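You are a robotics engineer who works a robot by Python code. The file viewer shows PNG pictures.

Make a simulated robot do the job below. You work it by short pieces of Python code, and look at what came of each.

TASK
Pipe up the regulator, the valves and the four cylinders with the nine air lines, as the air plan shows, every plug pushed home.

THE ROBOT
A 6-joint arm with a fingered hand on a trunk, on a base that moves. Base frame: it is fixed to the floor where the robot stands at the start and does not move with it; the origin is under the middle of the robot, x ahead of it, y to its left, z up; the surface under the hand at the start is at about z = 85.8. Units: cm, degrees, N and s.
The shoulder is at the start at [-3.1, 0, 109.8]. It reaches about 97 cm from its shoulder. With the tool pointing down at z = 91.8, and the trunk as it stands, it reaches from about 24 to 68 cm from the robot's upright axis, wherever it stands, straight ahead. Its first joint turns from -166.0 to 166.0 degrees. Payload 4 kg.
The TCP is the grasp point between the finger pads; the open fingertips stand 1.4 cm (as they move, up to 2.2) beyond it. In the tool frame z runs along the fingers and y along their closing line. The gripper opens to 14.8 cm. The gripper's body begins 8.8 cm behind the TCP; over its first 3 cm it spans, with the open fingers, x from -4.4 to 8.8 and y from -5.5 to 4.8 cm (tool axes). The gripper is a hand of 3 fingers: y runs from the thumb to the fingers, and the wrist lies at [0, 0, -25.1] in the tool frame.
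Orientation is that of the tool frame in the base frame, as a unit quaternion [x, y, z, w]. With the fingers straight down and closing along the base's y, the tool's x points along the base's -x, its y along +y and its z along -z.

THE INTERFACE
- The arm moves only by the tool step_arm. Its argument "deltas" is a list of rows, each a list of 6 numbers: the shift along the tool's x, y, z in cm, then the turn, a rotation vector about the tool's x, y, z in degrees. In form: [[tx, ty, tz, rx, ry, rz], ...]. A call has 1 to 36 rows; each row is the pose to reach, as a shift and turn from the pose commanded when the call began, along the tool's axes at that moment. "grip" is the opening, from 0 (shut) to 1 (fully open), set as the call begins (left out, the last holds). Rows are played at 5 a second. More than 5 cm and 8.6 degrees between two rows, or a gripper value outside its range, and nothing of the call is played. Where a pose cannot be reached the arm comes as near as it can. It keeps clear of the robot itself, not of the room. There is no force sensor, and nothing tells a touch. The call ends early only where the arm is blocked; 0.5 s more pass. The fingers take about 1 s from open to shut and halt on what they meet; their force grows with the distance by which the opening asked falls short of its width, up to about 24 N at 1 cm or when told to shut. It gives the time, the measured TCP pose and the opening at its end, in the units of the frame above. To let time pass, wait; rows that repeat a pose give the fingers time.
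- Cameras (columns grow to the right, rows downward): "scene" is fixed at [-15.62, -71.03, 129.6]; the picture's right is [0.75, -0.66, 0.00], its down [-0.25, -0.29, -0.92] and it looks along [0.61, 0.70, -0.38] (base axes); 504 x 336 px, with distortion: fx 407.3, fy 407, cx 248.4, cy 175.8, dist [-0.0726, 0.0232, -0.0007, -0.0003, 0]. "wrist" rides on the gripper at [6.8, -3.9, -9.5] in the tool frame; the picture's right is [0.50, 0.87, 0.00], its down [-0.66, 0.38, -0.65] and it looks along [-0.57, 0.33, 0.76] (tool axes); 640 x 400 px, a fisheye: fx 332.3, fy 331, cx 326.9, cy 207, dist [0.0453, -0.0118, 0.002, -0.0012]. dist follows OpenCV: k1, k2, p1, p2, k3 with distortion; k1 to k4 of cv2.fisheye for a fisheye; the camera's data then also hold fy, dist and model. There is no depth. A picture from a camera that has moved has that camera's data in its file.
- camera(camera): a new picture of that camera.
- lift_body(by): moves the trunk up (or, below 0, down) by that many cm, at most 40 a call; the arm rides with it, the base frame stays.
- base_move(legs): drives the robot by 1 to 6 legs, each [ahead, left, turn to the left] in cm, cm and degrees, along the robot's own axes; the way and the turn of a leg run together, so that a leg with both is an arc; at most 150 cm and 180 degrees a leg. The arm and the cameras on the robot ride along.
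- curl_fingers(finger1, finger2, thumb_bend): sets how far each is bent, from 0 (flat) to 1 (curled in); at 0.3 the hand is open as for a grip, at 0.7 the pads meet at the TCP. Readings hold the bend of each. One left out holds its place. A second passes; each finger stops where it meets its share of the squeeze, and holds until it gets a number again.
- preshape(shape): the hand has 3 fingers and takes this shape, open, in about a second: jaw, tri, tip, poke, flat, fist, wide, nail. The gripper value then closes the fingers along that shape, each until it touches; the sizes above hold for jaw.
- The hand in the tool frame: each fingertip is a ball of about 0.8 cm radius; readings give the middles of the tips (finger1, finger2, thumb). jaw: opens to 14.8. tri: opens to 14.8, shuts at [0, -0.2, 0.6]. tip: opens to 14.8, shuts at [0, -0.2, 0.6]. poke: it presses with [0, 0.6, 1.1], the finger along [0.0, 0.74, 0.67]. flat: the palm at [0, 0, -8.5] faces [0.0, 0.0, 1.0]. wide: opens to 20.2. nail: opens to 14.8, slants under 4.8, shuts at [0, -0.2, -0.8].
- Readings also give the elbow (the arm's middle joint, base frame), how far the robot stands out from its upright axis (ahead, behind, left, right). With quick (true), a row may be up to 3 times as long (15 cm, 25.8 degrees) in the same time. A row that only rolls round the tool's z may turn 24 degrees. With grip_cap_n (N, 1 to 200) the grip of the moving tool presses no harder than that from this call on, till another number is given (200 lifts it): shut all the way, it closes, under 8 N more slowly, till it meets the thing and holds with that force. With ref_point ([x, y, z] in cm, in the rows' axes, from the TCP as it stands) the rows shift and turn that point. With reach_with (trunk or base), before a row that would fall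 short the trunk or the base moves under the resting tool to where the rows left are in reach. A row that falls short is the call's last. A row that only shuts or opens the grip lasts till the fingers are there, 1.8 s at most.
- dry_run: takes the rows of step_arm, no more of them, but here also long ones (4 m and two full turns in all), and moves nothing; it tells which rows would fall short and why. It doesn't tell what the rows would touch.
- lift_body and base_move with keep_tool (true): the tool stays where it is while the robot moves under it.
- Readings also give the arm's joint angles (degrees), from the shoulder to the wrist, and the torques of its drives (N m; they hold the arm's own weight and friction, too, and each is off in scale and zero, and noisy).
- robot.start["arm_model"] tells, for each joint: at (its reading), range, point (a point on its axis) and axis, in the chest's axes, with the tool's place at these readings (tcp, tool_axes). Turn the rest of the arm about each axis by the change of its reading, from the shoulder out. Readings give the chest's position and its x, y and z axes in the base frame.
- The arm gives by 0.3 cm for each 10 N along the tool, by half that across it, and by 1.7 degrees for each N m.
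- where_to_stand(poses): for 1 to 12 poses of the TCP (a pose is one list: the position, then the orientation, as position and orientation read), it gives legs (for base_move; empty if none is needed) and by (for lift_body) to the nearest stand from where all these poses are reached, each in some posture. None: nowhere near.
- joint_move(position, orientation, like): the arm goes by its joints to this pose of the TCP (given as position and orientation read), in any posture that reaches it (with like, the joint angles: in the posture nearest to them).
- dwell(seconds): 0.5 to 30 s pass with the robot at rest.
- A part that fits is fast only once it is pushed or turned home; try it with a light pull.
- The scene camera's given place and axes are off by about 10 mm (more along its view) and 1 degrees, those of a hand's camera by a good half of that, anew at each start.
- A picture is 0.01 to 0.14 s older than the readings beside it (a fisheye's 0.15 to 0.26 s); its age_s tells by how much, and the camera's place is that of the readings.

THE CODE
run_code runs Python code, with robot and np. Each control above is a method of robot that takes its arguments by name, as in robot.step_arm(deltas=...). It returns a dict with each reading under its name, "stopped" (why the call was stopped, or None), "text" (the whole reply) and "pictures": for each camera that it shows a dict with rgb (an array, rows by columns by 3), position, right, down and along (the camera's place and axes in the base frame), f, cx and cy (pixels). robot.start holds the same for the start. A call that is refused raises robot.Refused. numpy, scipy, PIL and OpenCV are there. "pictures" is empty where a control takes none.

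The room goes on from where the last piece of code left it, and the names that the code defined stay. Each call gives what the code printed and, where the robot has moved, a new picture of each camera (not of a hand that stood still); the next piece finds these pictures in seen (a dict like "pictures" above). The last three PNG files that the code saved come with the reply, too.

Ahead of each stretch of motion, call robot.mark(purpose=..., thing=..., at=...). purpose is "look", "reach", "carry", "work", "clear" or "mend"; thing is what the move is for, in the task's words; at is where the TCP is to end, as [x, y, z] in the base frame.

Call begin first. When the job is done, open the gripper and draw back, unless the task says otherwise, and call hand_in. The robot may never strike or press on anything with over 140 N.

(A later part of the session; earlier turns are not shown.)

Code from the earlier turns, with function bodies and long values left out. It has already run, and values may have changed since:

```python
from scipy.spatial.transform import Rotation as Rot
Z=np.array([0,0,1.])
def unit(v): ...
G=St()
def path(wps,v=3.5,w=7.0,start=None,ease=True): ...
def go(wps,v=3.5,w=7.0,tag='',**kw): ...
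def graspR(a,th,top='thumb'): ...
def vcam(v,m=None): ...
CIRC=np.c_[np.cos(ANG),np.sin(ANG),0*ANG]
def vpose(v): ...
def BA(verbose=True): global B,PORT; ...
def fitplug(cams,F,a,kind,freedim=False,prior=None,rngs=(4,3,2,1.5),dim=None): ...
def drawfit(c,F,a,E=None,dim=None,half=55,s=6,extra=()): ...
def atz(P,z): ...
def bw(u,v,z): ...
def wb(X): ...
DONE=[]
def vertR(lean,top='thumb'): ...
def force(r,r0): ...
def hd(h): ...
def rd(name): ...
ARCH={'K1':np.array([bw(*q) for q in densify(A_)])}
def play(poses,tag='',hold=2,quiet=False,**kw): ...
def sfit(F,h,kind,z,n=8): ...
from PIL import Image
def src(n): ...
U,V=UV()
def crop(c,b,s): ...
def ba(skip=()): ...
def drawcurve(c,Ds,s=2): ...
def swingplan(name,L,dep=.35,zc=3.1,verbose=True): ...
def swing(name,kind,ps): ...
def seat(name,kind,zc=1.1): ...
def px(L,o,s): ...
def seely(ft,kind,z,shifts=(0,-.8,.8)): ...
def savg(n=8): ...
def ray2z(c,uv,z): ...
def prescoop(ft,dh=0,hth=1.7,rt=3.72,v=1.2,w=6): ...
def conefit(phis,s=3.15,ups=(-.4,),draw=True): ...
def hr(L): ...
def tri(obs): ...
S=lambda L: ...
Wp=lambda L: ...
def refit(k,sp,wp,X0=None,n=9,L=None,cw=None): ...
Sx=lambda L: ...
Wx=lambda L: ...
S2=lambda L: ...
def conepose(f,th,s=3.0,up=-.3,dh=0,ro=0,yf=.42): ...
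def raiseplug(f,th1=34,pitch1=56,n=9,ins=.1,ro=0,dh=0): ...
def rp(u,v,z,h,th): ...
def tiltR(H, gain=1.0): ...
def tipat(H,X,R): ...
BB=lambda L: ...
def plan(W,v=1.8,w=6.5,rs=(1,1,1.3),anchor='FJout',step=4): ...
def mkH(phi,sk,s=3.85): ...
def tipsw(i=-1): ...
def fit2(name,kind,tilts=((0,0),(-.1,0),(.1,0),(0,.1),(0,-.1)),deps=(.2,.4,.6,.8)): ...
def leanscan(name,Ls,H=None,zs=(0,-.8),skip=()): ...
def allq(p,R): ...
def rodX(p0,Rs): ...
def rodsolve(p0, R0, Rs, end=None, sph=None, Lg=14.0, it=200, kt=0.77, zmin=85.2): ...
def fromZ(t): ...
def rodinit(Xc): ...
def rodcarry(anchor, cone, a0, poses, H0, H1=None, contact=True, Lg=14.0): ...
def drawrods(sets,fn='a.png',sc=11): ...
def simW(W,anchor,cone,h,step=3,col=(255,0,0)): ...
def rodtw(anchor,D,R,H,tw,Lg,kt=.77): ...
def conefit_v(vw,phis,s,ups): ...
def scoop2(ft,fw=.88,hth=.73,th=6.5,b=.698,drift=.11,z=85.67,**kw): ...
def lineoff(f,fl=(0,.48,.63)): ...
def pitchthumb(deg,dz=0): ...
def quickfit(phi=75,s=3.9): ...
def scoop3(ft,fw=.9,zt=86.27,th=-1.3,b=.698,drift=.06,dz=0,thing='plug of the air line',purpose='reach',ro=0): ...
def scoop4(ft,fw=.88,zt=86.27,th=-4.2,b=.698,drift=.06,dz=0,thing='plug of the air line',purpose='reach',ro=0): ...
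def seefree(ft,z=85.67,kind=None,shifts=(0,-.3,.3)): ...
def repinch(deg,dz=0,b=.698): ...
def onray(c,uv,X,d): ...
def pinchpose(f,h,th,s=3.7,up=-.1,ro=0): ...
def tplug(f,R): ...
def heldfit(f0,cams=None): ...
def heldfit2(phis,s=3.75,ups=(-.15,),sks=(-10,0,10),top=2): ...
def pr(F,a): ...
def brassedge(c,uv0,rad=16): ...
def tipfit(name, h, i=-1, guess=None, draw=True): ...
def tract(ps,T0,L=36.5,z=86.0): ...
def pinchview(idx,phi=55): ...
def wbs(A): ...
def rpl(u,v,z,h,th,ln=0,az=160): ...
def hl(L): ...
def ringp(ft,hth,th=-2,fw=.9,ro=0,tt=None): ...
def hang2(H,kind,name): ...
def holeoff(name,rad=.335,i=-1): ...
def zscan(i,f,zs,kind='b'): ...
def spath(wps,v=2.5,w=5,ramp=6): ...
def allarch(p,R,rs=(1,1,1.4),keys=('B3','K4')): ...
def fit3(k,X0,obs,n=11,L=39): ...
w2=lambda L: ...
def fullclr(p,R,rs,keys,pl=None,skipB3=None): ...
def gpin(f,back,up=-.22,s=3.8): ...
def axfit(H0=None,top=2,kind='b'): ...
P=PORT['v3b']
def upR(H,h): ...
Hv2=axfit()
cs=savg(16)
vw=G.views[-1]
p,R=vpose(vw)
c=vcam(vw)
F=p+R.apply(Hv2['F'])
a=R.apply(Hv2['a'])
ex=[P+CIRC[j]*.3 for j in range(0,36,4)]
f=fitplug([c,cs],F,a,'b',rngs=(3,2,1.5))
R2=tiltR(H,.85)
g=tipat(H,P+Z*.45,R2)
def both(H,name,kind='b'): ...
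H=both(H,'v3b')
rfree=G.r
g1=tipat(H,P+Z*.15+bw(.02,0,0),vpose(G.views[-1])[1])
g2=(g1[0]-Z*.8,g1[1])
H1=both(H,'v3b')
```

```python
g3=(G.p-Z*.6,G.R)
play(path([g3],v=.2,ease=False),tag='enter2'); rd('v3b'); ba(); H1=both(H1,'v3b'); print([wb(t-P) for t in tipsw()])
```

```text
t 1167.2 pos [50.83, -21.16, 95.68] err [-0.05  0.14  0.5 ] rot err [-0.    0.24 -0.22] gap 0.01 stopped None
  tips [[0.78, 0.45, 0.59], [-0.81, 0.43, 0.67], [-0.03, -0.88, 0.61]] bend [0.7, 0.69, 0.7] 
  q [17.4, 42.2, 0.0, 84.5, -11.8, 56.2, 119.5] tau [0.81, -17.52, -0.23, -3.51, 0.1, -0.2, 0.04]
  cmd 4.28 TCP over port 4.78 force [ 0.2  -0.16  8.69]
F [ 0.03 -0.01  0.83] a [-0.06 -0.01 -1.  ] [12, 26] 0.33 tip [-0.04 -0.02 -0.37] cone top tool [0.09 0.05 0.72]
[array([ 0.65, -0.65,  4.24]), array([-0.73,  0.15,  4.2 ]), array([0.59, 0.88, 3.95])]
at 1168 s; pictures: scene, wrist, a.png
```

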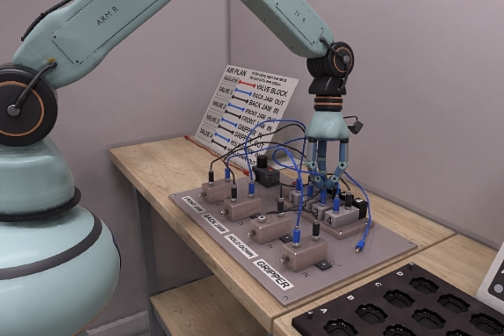

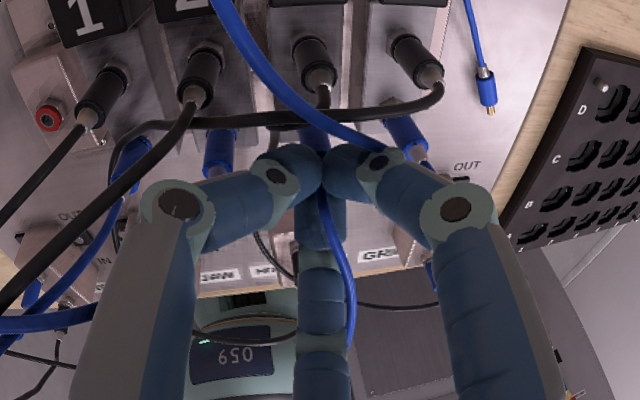

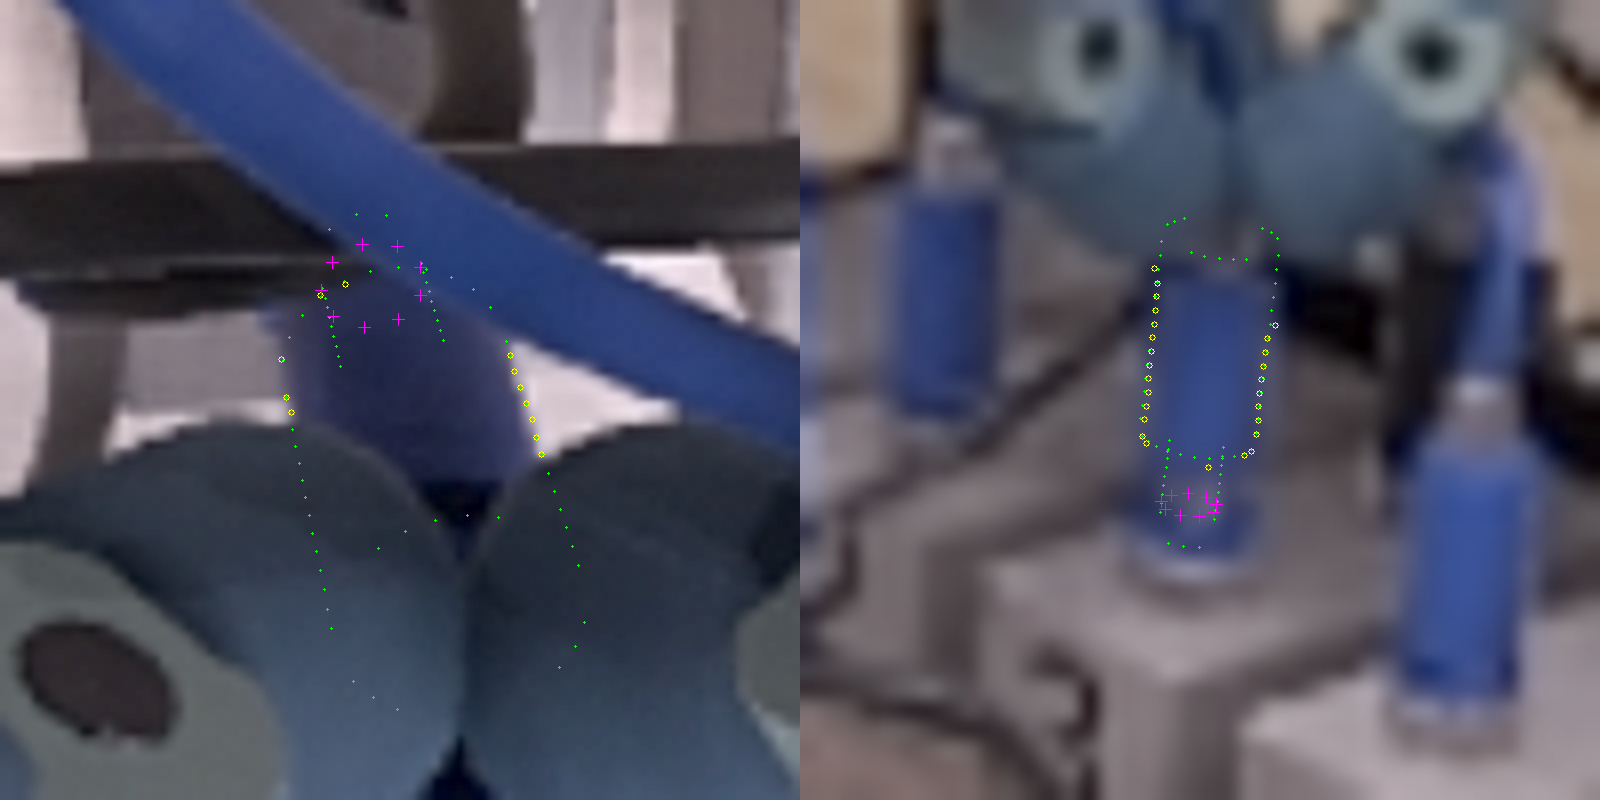

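```python
print(np.degrees((vertR(hd(60))*graspR(hd(60),0).inv()).magnitude()))
ps=swingplan('v3b',60,dep=.5,zc=2.95)
assert np.degrees((vertR(hd(60))*graspR(hd(60),0).inv()).magnitude())<1
fz=swing('v3b','b',ps)
```

```text
0.0
plug [0.72, 0.47, 0.49, 0.52] (0.25, 'f1.1', 'P_v4k') [(-0.7, 'f1.1', 'K4', 0), (-0.3, 'f1.1', 'B4', 0)]
rows 4 end q [ 23.  40.   0.  92.   2.  45. 105.] min margin [141.  76.  99.  55. 154.  61.  55.] min q6 45 max step 5 err 0.00 clear ((0.67, 'f1.2', 'P_v4b'), 3)
t 1169.4 pos [50.46, -21.19, 93.93] err [-0.07  0.17  0.08] rot err [-0.08  0.05 -0.16] gap 2.41 stopped None
  tips [[1.66, 0.97, 0.53], [-1.83, 1.0, 0.58], [-0.04, -2.19, 0.6]] bend [0.64, 0.63, 0.63] 
  q [22.6, 39.6, 0.0, 92.4, 2.4, 43.9, 105.3] tau [1.3, -20.37, -0.11, -4.96, 0.06, 0.25, 0.04]
gap 0.49 axis [ 0.01  0.02 -1.  ] tilt 1.1 at port [0.   0.02] [33] rms 0.44 sd [0.02 0.01 0.06 0.01 0.03] | tool F [0.1  0.07 2.42] [-0.   -0.02  1.  ]
TCP-port [-0.06  0.12  2.92]
at 1174 s; pictures: scene, wrist, a.png, b.png
```

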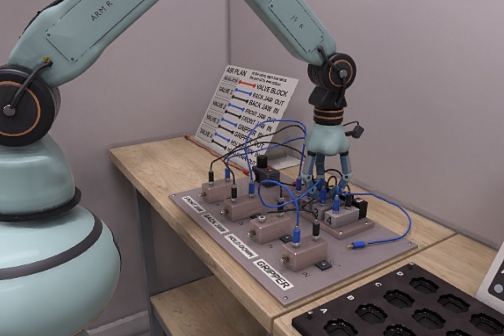

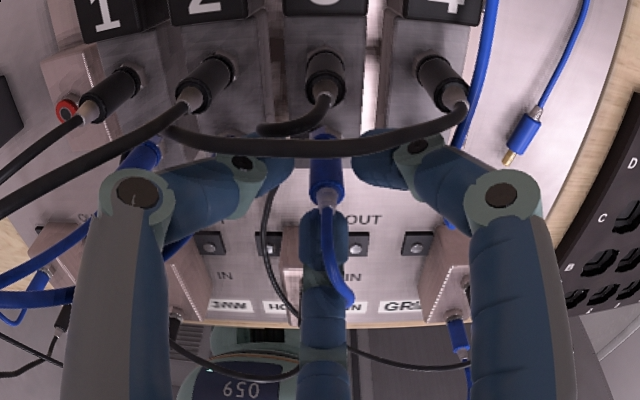

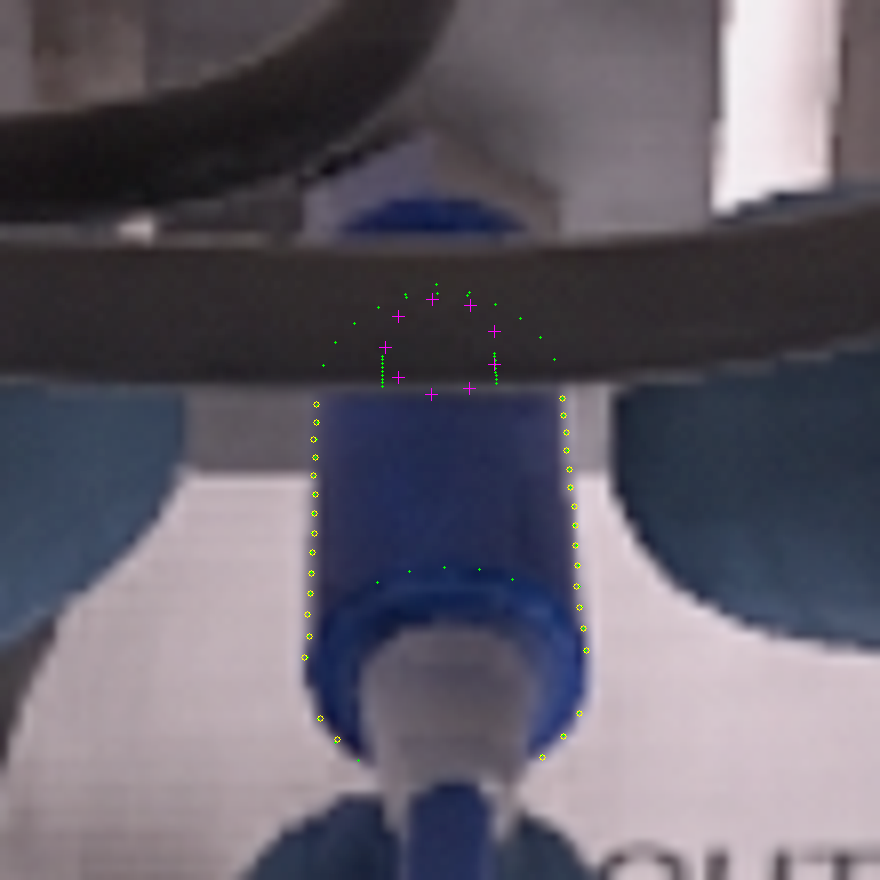

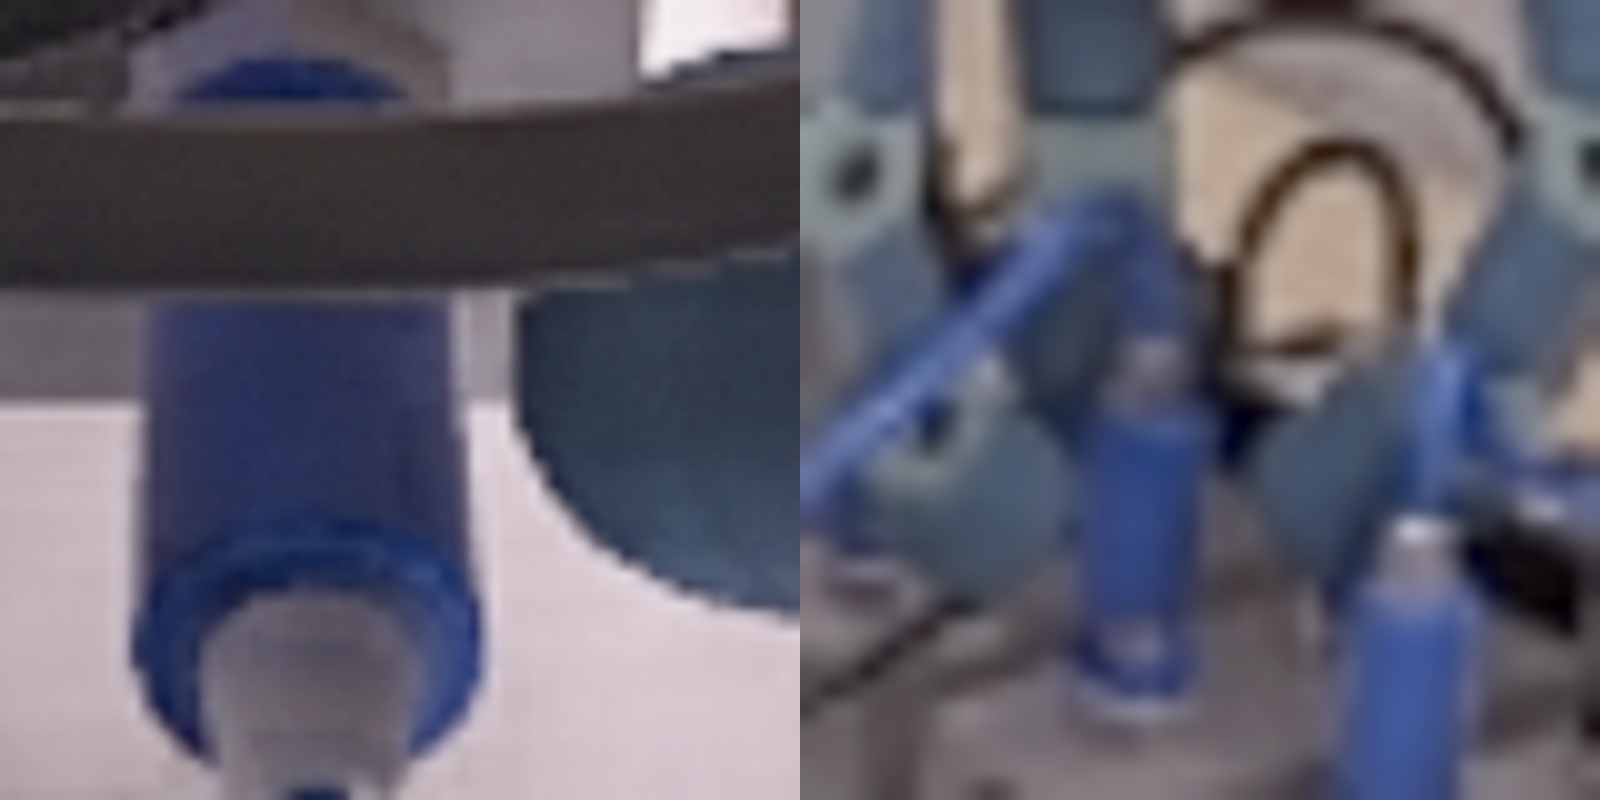

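```python
seat('v3b','b')
```

```text
t 1177.3 pos [50.61, -21.11, 93.08] err [-0.18  0.24  1.08] rot err [-0.2  -0.27 -0.16] gap 0.61 stopped None
  tips [[1.01, 0.59, 0.54], [-1.09, 0.64, 0.55], [-0.07, -0.78, 0.49]] bend [0.68, 0.68, 0.69] 
  q [22.4, 40.8, 0.0, 91.9, 2.4, 43.0, 105.5] tau [0.91, -9.47, 0.11, -0.61, -0.24, -0.71, 0.07]
  cmd 1.10 TCP over port 2.18 force [-3.46  2.07 21.86]
  cmd 2.80 TCP over port 2.53 force [ -3.28   0.8  -11.72]
at 1179 s; pictures: scene, wrist, a.png, b.png
```

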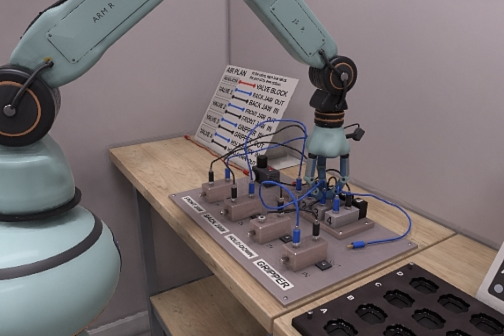

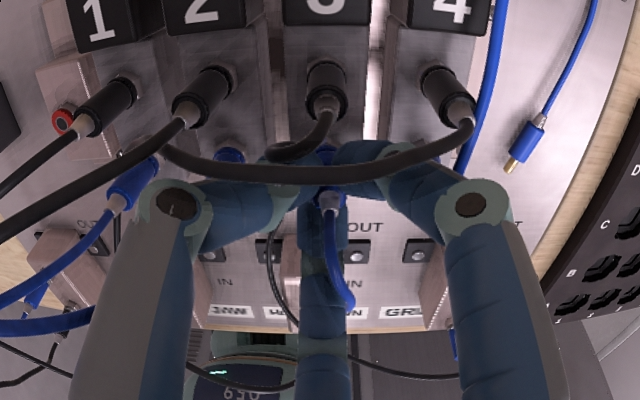

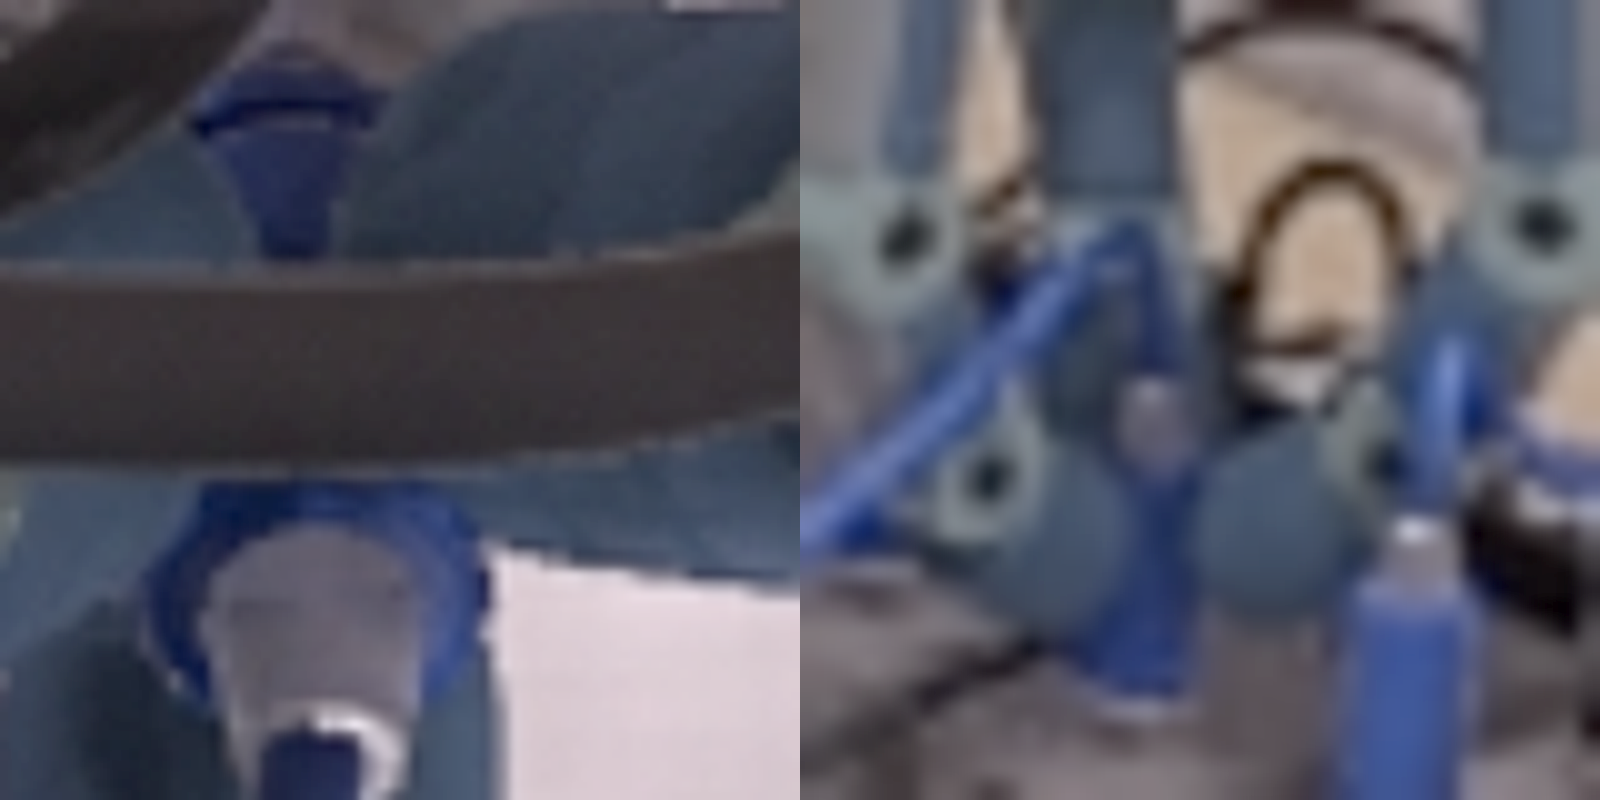

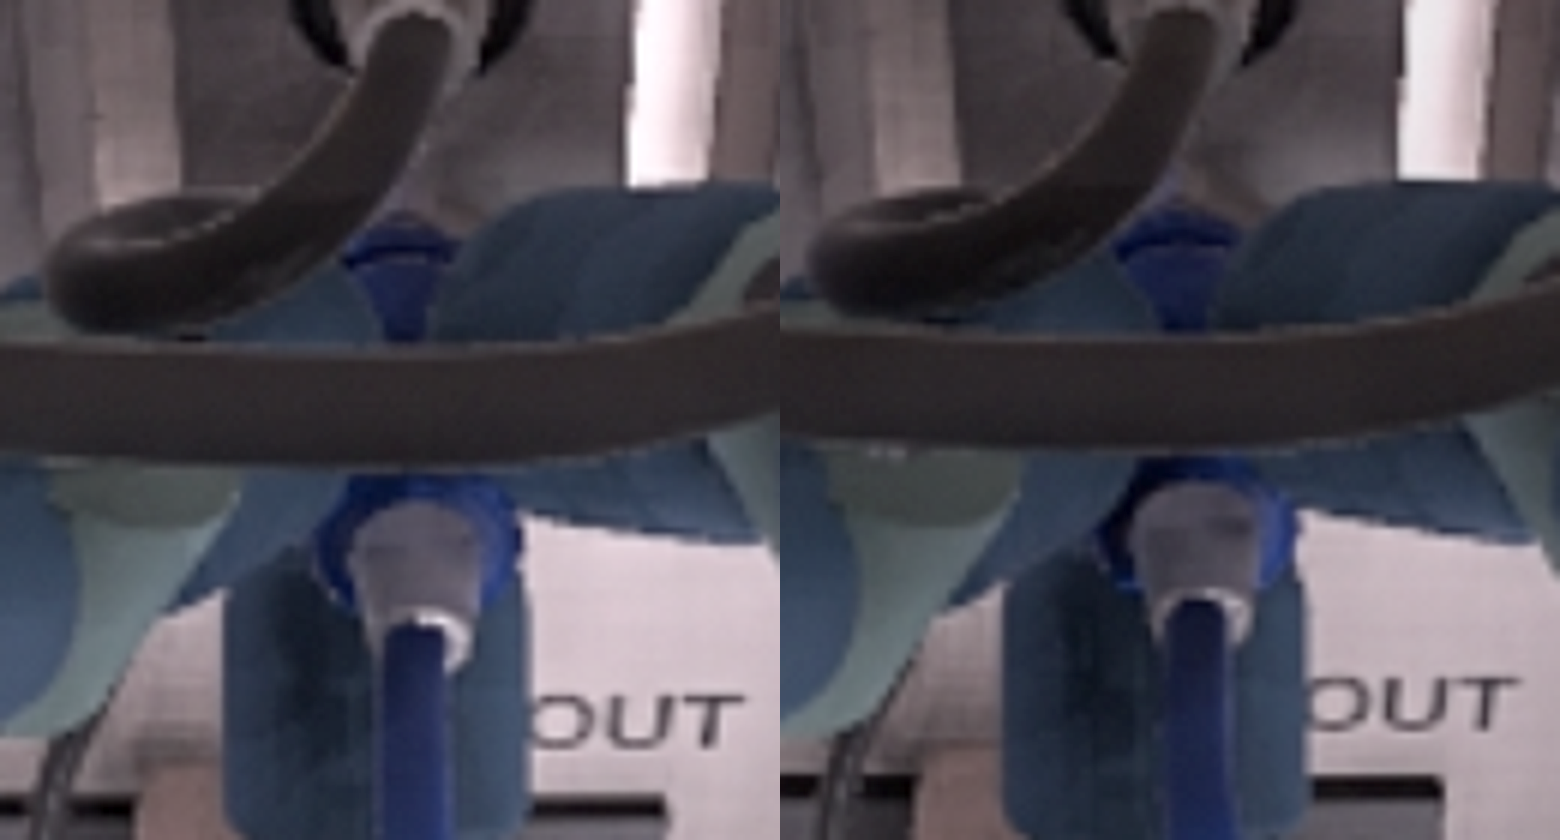

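```python
DONE.append('v3b'); D0=list(DONE)
cs=savg(16); Image.fromarray(crop(cs,(230,110,430,260),7)).save('a.png')
Image.fromarray(G.views[-1]['w']['rgb']).resize((1280,800),Image.LANCZOS).save('b.png')
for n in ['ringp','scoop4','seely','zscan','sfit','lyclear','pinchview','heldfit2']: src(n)
```

```text
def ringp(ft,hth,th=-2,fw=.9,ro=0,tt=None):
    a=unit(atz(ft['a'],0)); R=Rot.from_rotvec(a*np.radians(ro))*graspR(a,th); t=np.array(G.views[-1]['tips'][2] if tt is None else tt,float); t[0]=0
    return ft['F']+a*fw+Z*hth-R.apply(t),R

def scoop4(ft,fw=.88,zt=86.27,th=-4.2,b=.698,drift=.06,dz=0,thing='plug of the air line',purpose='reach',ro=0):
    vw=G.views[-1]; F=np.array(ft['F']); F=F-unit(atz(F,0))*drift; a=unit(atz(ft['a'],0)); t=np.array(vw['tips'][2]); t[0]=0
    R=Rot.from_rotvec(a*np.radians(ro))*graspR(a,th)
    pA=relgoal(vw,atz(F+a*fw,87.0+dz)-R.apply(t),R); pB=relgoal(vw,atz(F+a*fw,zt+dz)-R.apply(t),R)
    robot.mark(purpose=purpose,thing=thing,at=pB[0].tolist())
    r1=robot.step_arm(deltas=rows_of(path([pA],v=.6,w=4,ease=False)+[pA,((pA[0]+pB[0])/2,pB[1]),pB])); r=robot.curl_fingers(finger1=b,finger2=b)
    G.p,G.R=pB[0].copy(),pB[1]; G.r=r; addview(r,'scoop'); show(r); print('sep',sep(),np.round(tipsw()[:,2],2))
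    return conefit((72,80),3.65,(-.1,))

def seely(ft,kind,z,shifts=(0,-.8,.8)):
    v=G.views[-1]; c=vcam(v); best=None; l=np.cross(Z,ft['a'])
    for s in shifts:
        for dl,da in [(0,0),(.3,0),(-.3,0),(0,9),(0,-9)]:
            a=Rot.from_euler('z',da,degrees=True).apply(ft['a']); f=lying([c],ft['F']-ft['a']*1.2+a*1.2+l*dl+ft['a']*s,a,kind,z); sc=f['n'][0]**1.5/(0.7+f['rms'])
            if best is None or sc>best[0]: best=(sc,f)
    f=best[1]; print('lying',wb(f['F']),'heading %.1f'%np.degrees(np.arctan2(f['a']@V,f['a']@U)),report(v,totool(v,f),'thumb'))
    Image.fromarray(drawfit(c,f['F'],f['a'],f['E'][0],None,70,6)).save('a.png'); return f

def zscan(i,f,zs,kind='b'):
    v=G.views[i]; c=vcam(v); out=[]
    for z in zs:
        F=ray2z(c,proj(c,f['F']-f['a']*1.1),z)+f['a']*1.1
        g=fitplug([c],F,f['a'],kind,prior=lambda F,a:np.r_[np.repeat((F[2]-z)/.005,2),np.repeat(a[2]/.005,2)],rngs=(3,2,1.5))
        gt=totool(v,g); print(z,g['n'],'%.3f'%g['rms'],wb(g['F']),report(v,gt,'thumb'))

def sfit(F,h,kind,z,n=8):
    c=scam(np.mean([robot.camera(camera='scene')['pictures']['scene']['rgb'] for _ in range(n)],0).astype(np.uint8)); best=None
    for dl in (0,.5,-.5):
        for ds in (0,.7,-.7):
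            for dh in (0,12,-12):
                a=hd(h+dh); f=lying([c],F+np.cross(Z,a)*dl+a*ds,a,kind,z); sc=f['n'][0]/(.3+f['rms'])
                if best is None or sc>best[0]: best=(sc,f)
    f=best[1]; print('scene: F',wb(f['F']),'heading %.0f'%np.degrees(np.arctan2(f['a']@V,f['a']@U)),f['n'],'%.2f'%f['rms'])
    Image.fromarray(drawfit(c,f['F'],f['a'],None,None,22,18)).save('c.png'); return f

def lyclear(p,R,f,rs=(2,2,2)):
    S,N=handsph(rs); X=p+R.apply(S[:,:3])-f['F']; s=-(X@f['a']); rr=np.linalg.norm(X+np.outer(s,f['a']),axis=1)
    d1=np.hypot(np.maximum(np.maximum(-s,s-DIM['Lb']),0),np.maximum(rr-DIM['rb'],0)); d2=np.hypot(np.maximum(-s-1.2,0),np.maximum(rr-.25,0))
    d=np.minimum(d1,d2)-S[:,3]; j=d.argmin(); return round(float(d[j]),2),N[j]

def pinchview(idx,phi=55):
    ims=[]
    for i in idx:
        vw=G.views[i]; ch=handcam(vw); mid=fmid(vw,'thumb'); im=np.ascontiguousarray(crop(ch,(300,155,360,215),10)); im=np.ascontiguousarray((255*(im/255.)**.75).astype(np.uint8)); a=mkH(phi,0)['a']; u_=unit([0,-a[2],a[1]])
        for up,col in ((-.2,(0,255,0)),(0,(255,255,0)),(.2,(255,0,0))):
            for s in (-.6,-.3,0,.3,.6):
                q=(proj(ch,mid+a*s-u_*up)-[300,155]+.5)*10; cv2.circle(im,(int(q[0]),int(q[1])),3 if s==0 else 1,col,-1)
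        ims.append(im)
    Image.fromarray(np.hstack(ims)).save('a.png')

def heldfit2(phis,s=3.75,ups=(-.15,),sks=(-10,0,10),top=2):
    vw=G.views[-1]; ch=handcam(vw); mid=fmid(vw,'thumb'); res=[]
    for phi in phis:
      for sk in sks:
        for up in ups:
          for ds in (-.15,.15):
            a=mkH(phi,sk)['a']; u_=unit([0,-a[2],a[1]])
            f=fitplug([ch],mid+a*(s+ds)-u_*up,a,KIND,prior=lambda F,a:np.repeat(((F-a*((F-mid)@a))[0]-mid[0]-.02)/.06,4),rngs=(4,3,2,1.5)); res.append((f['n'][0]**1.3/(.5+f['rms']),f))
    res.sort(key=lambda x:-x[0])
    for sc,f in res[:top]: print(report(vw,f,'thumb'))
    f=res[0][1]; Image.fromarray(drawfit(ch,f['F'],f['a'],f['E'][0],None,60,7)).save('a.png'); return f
at 1179 s; pictures: a.png, b.png
```

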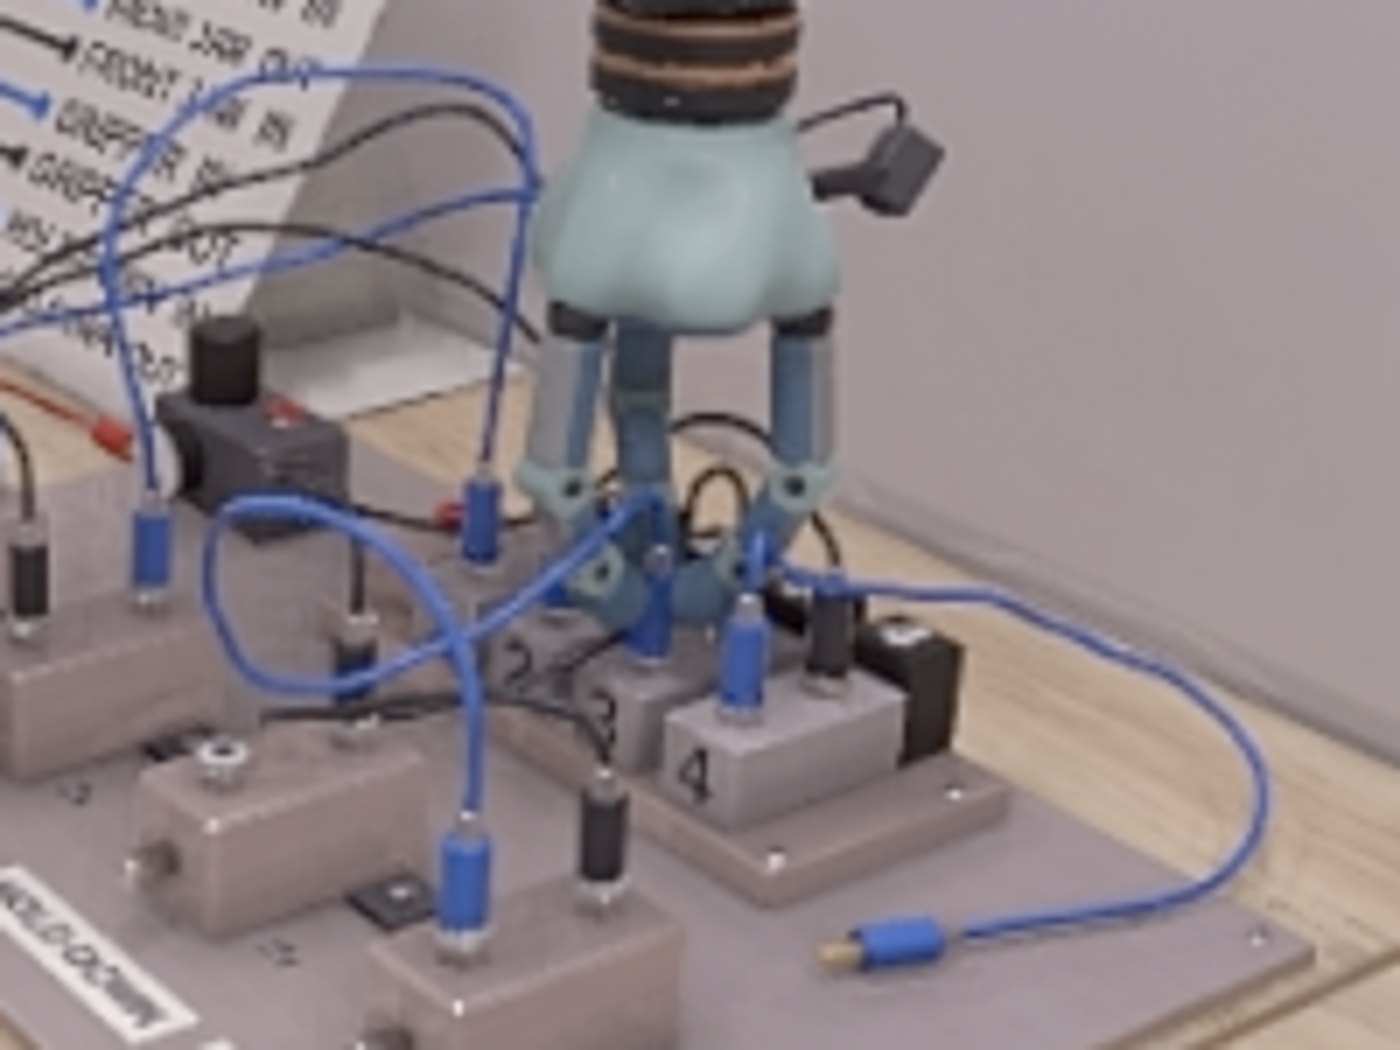

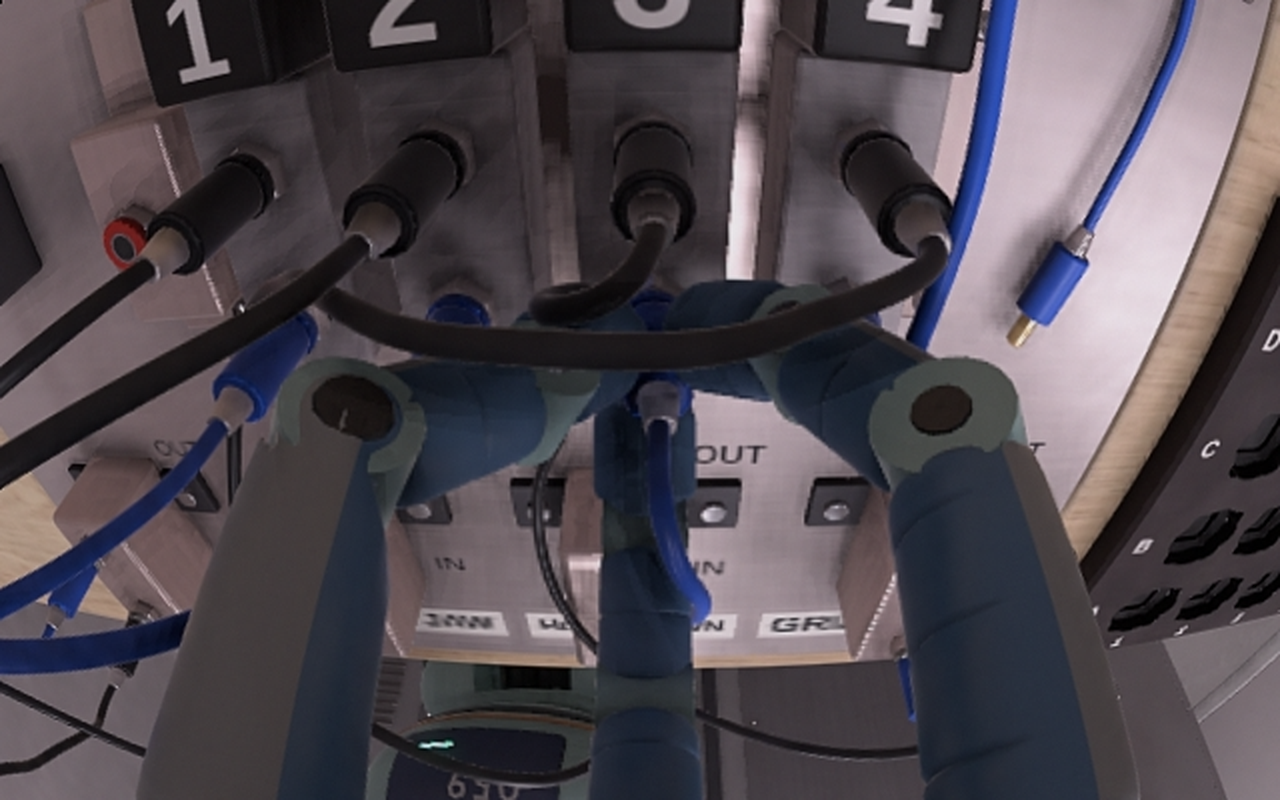

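```python
p0=G.p.copy(); R0=G.R
def rz(d,R): return Rot.from_euler('z',d,degrees=True)*R
wp=[(atz(p0,95.0),rz(-4,R0)),(atz(p0,97.5),rz(-16,R0)),(atz(p0,101.5),rz(-16,R0))]
ps=[(atz(p0,p0[2]-.25),R0)]*3+path(wp,v=1.2,w=6,start=(atz(p0,p0[2]-.25),R0))
robot.mark(purpose='clear',thing='air line at valve 3 blue port',at=ps[-1][0].tolist())
play(ps,tag='left v3b',grip=.17,hold=2); print(force(G.r,rfree))
cs=savg(16); Image.fromarray(crop(cs,(230,110,430,260),7)).save('a.png')
Image.fromarray(G.views[-1]['w']['rgb']).resize((1280,800),Image.LANCZOS).save('b.png')
```

```text
t 1181.4 pos [50.7, -21.35, 101.55] err [-0.09  0.    0.05] rot err [-0.04  0.06 -0.08] gap 2.46 stopped None
  tips [[1.79, 1.03, 0.61], [-1.82, 1.1, 0.65], [-0.02, -2.14, 0.65]] bend [0.63, 0.63, 0.63] 
  q [22.8, 33.1, 0.0, 89.7, 2.2, 53.0, 121.4] tau [0.58, -20.12, -0.02, -6.81, -0.01, -0.07, 0.04]
[-1.56  0.33 -1.05]
at 1181 s; pictures: scene, wrist, a.png, b.png
```

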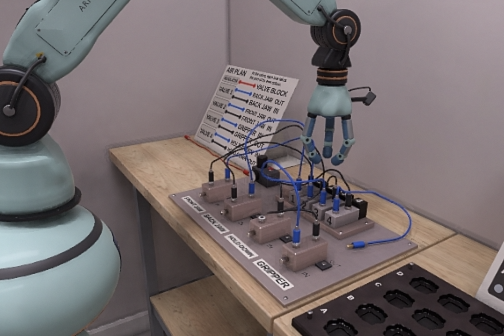

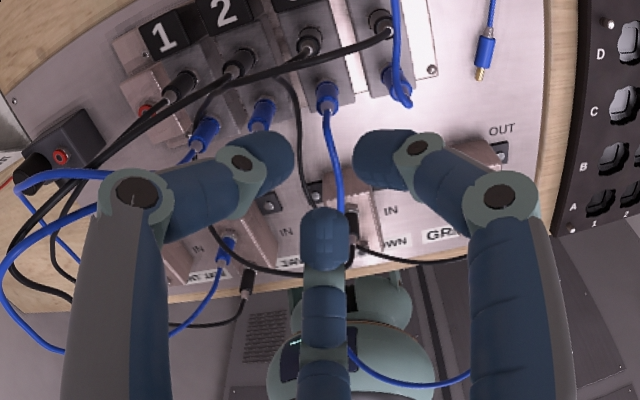

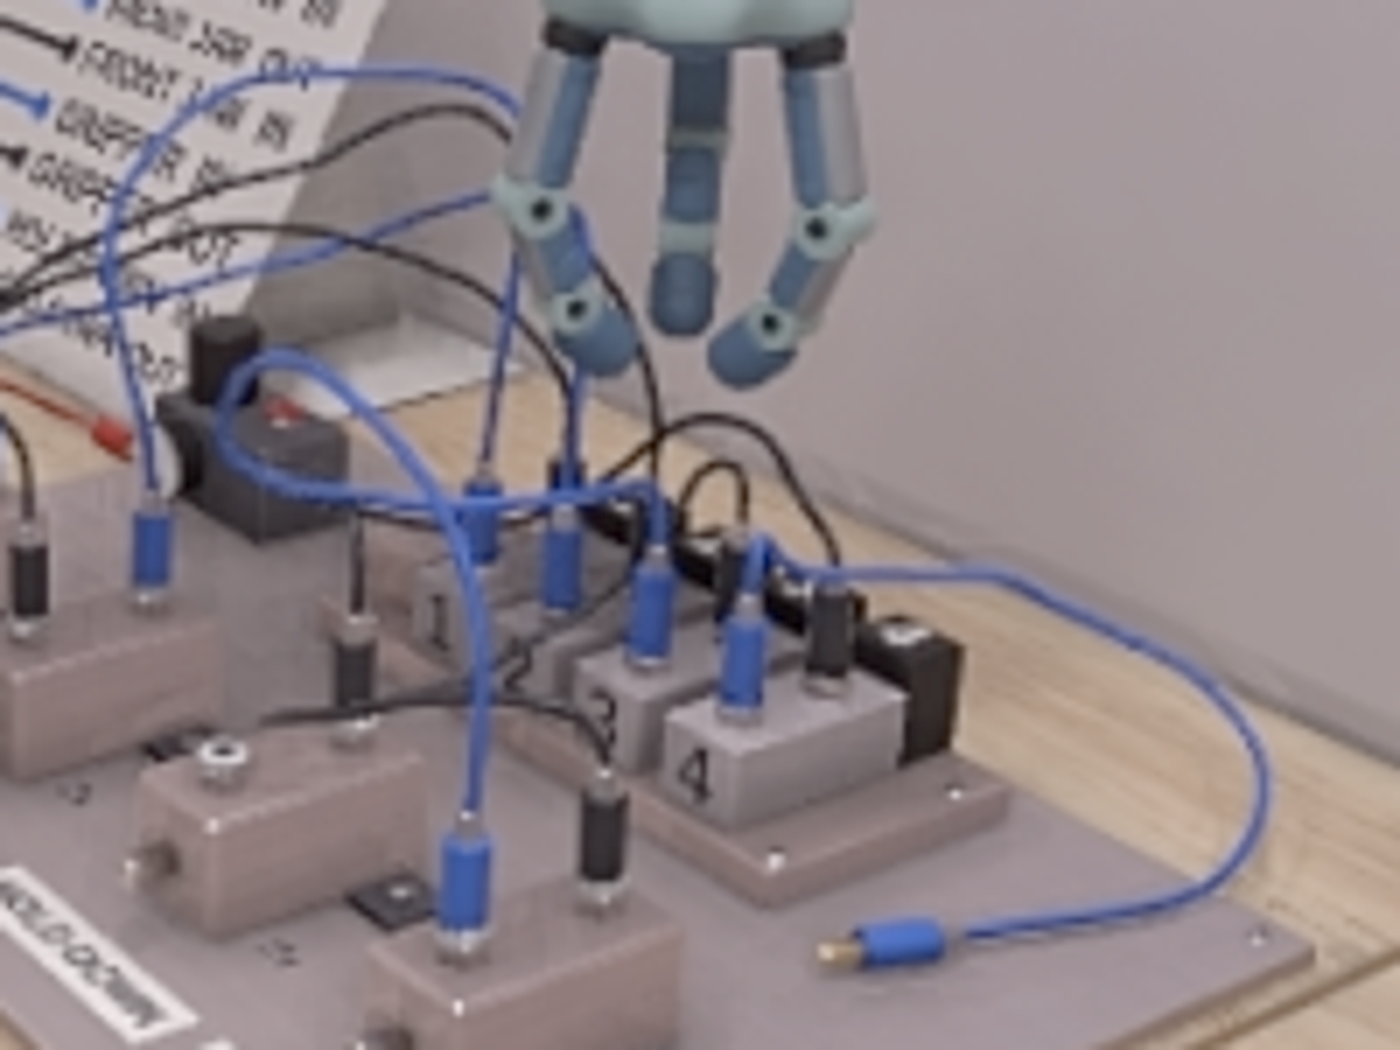

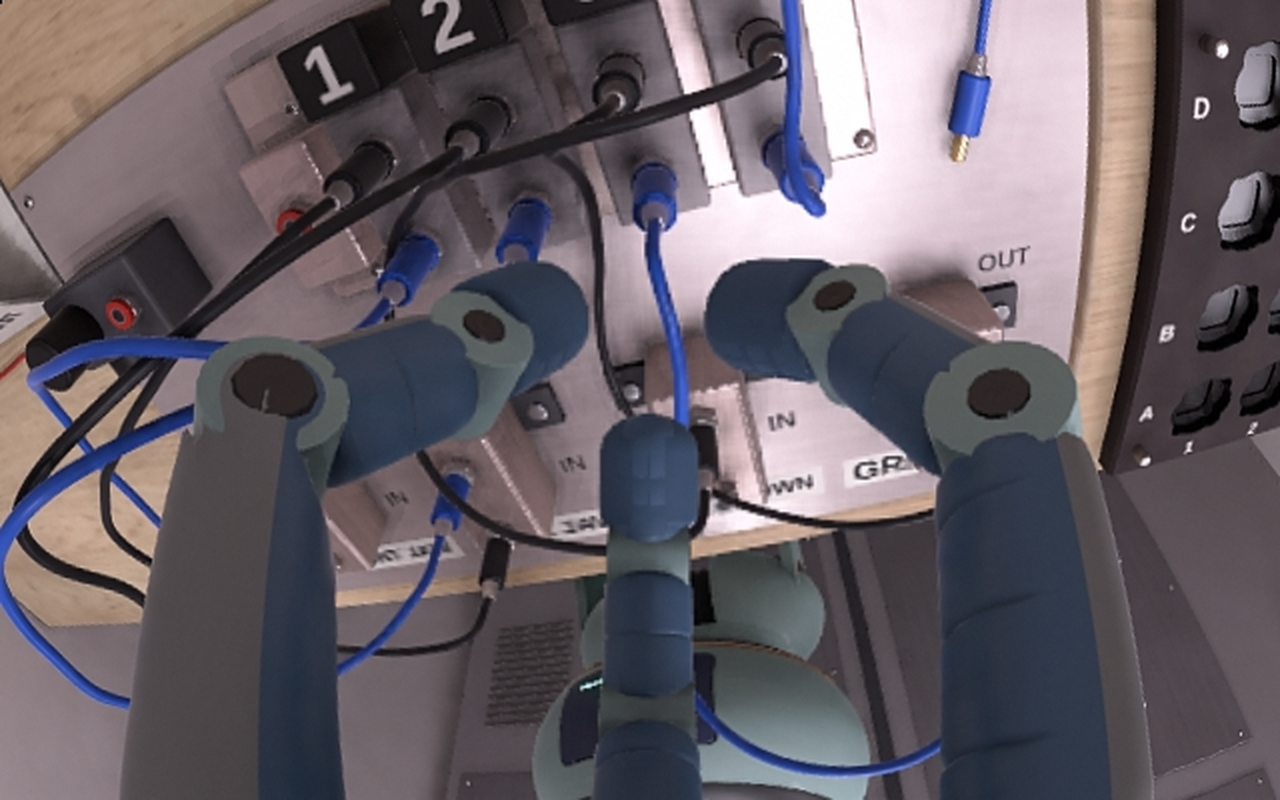

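```python
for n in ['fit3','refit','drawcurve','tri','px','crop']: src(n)
ba(); vw=G.views[-1]; c=vcam(vw)
F0=ray2z(c,np.array([482,66.]),86.43); F1=ray2z(c,np.array([488,38.]),86.43); print(wb(F0),wb(F1))
ft=seely(dict(F=F0,a=unit(F0-F1)),'b',86.43,(0,-.4,.4))
fs=sfit(ft['F'],np.degrees(np.arctan2(ft['a']@V,ft['a']@U)),'b',86.43)
```

```text
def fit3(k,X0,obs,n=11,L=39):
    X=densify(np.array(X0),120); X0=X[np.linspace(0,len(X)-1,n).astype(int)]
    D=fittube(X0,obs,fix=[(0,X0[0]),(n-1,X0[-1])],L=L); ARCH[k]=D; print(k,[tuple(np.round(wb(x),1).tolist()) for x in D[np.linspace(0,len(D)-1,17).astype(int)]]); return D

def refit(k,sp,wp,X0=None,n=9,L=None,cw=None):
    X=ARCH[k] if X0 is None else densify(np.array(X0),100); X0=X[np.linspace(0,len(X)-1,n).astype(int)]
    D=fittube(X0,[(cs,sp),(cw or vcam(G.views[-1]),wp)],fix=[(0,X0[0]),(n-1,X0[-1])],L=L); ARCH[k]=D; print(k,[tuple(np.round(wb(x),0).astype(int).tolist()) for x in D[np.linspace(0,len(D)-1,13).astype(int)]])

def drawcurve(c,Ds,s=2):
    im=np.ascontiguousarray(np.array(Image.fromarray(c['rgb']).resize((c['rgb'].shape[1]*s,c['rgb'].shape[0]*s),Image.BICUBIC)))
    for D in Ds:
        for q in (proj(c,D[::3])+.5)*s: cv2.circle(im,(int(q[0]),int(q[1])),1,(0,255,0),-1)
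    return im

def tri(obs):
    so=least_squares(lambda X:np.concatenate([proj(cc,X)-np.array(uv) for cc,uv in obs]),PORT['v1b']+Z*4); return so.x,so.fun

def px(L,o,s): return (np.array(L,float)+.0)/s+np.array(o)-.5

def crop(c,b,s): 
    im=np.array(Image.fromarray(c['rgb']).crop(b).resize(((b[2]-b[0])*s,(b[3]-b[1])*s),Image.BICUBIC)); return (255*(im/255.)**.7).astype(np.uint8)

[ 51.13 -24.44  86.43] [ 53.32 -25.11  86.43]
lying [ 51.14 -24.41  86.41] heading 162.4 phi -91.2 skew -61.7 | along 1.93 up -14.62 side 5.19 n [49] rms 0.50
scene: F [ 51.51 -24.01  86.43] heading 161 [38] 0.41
at 1181 s; pictures: a.png, c.png
```

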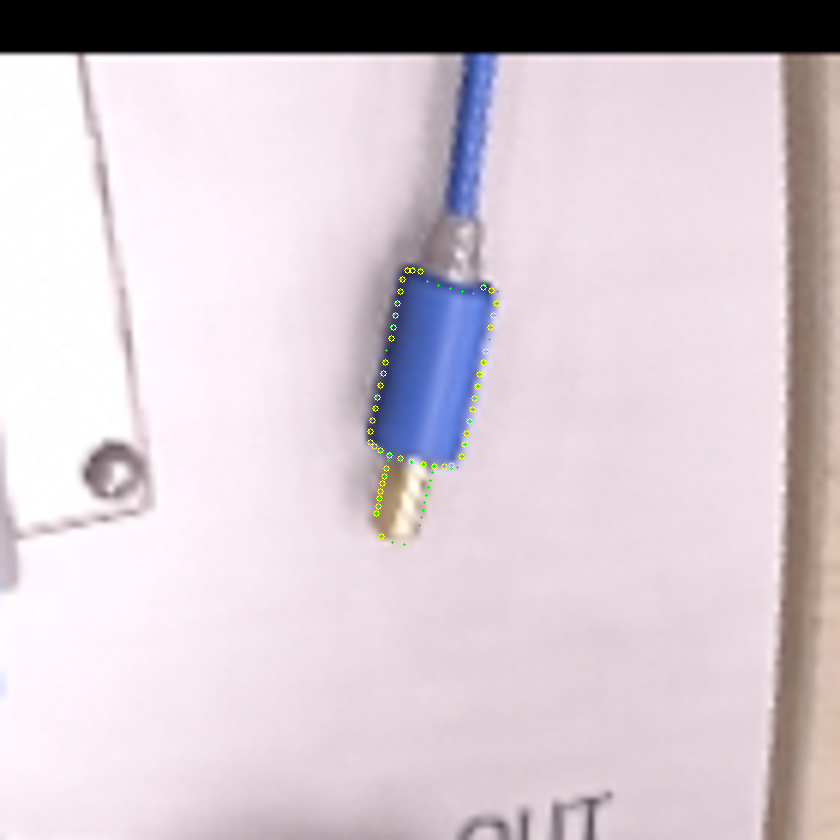

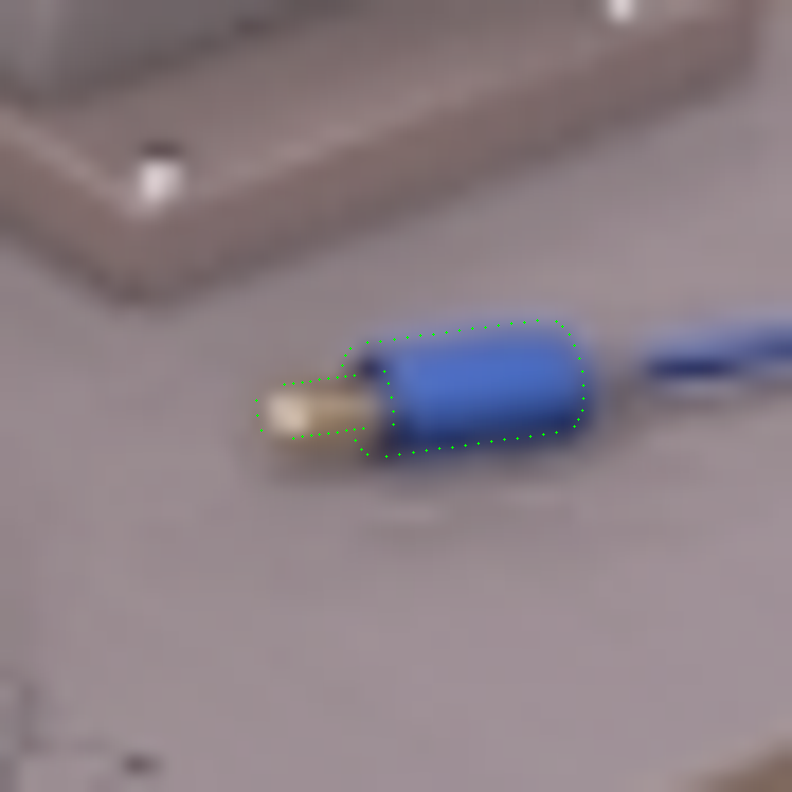

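```python
cs=savg(16); cw=vcam(G.views[-1])
sp=px([(660,545),(655,495),(640,487),(560,498),(450,503),(350,495),(280,480),(235,452),(222,420),(240,375),(275,355),(320,372),(380,420),(440,490),(472,570),(485,660),(480,740),(472,810)],(230,110),7)
wp=px([(655,230),(660,290),(675,350),(682,415),(700,705),(740,750),(830,772),(900,762),(940,745)],(0,0),2)
X0=[PORT['v3b']+Z*3.22,bw(53,-12.6,96.5),bw(48,-12.5,97),bw(42,-12,98),bw(38,-13,101),bw(37,-17,104),bw(38,-21,101),bw(38,-22.8,97),PORT['GRin']+Z*3.22]
D=fit3('B3',X0,[(cs,sp),(cw,wp)],n=11,L=39)
sp=px([(752,590),(757,540),(790,568),(830,575),(900,575),(1000,575),(1080,615),(1170,660),(1240,720),(1265,790),(1245,860),(1190,897),(1080,920),(970,935)],(230,110),7)
wp=px([(810,200),(820,210),(800,185),(792,100),(792,10),(985,10),(980,50)],(0,0),2)
X0=[PORT['v4b']+Z*3.22,bw(53.3,-17,96),bw(56,-17.5,94.5),bw(61,-18.5,93),bw(65,-21,90),bw(65.5,-25,87.5),bw(61,-26.5,86.3),bw(57,-26,86.3),ft['F']-ft['a']*3.22]
D=fit3('B4',X0,[(cs,sp),(cw,wp)],n=11,L=39)
sp=px([(745,530),(742,480),(722,465),(690,485),(680,520),(640,545),(610,590),(540,635),(505,680),(420,700),(340,712),(265,720),(400,703),(500,703),(570,718),(603,760)],(230,110),7)
print([tuple(np.round(wb(x),1).tolist()) for x in ARCH['K3'][::8]])
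Image.fromarray(drawcurve(cw,[ARCH[k] for k in ('B3','B4','K3','K4')],2)).save('a.png'); Image.fromarray(drawcurve(cs,[ARCH[k] for k in ARCH],5)[550:1300,900:2200]).save('b.png')
```

```text
rms 0.41 length 39.6
B3 [(53.3, -12.6, 94.1), (52.0, -12.5, 96.7), (50.0, -12.4, 96.6), (47.7, -11.8, 95.8), (45.7, -10.7, 96.1), (43.4, -9.8, 97.0), (41.2, -9.6, 97.8), (39.3, -9.8, 99.4), (38.4, -10.6, 101.5), (38.2, -12.3, 103.0), (38.1, -14.8, 103.7), (37.9, -17.2, 103.6), (38.1, -19.6, 102.7), (38.4, -21.3, 101.2), (38.5, -22.3, 98.9), (38.4, -22.6, 96.5), (38.0, -22.8, 94.0)]
rms 0.60 length 39.0
B4 [(53.5, -16.7, 94.1), (53.0, -17.0, 98.0), (53.3, -16.8, 97.4), (54.5, -16.7, 95.1), (56.4, -17.0, 93.9), (58.9, -17.6, 93.7), (61.1, -18.4, 93.6), (63.0, -19.7, 92.9), (64.3, -21.4, 92.0), (65.4, -23.3, 91.3), (65.7, -25.5, 90.2), (64.9, -27.3, 88.9), (62.9, -28.4, 87.9), (60.7, -28.5, 87.2), (58.5, -27.4, 86.7), (56.6, -26.1, 86.4), (54.2, -25.4, 86.4)]
[(42.7, -23.0, 94.0), (41.8, -22.1, 95.3), (41.0, -21.0, 95.6), (40.3, -19.7, 95.3), (39.7, -18.3, 94.7), (39.2, -16.9, 94.1), (38.8, -15.6, 93.5), (38.8, -14.3, 92.7), (39.0, -12.9, 91.9), (39.5, -11.6, 91.1), (40.3, -10.4, 90.5), (41.4, -9.5, 90.0), (42.7, -8.9, 89.6), (44.2, -8.5, 89.2), (45.8, -8.3, 88.9), (47.3, -8.4, 89.0), (48.6, -8.9, 89.6), (49.9, -9.4, 90.4), (51.2, -9.9, 91.1), (52.6, -10.3, 91.7), (54.0, -10.5, 92.3), (55.3, -10.7, 93.2), (56.2, -10.9, 94.7), (56.7, -11.3, 96.1), (56.9, -11.8, 96.0)]
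at 1181 s; pictures: a.png, b.png
```

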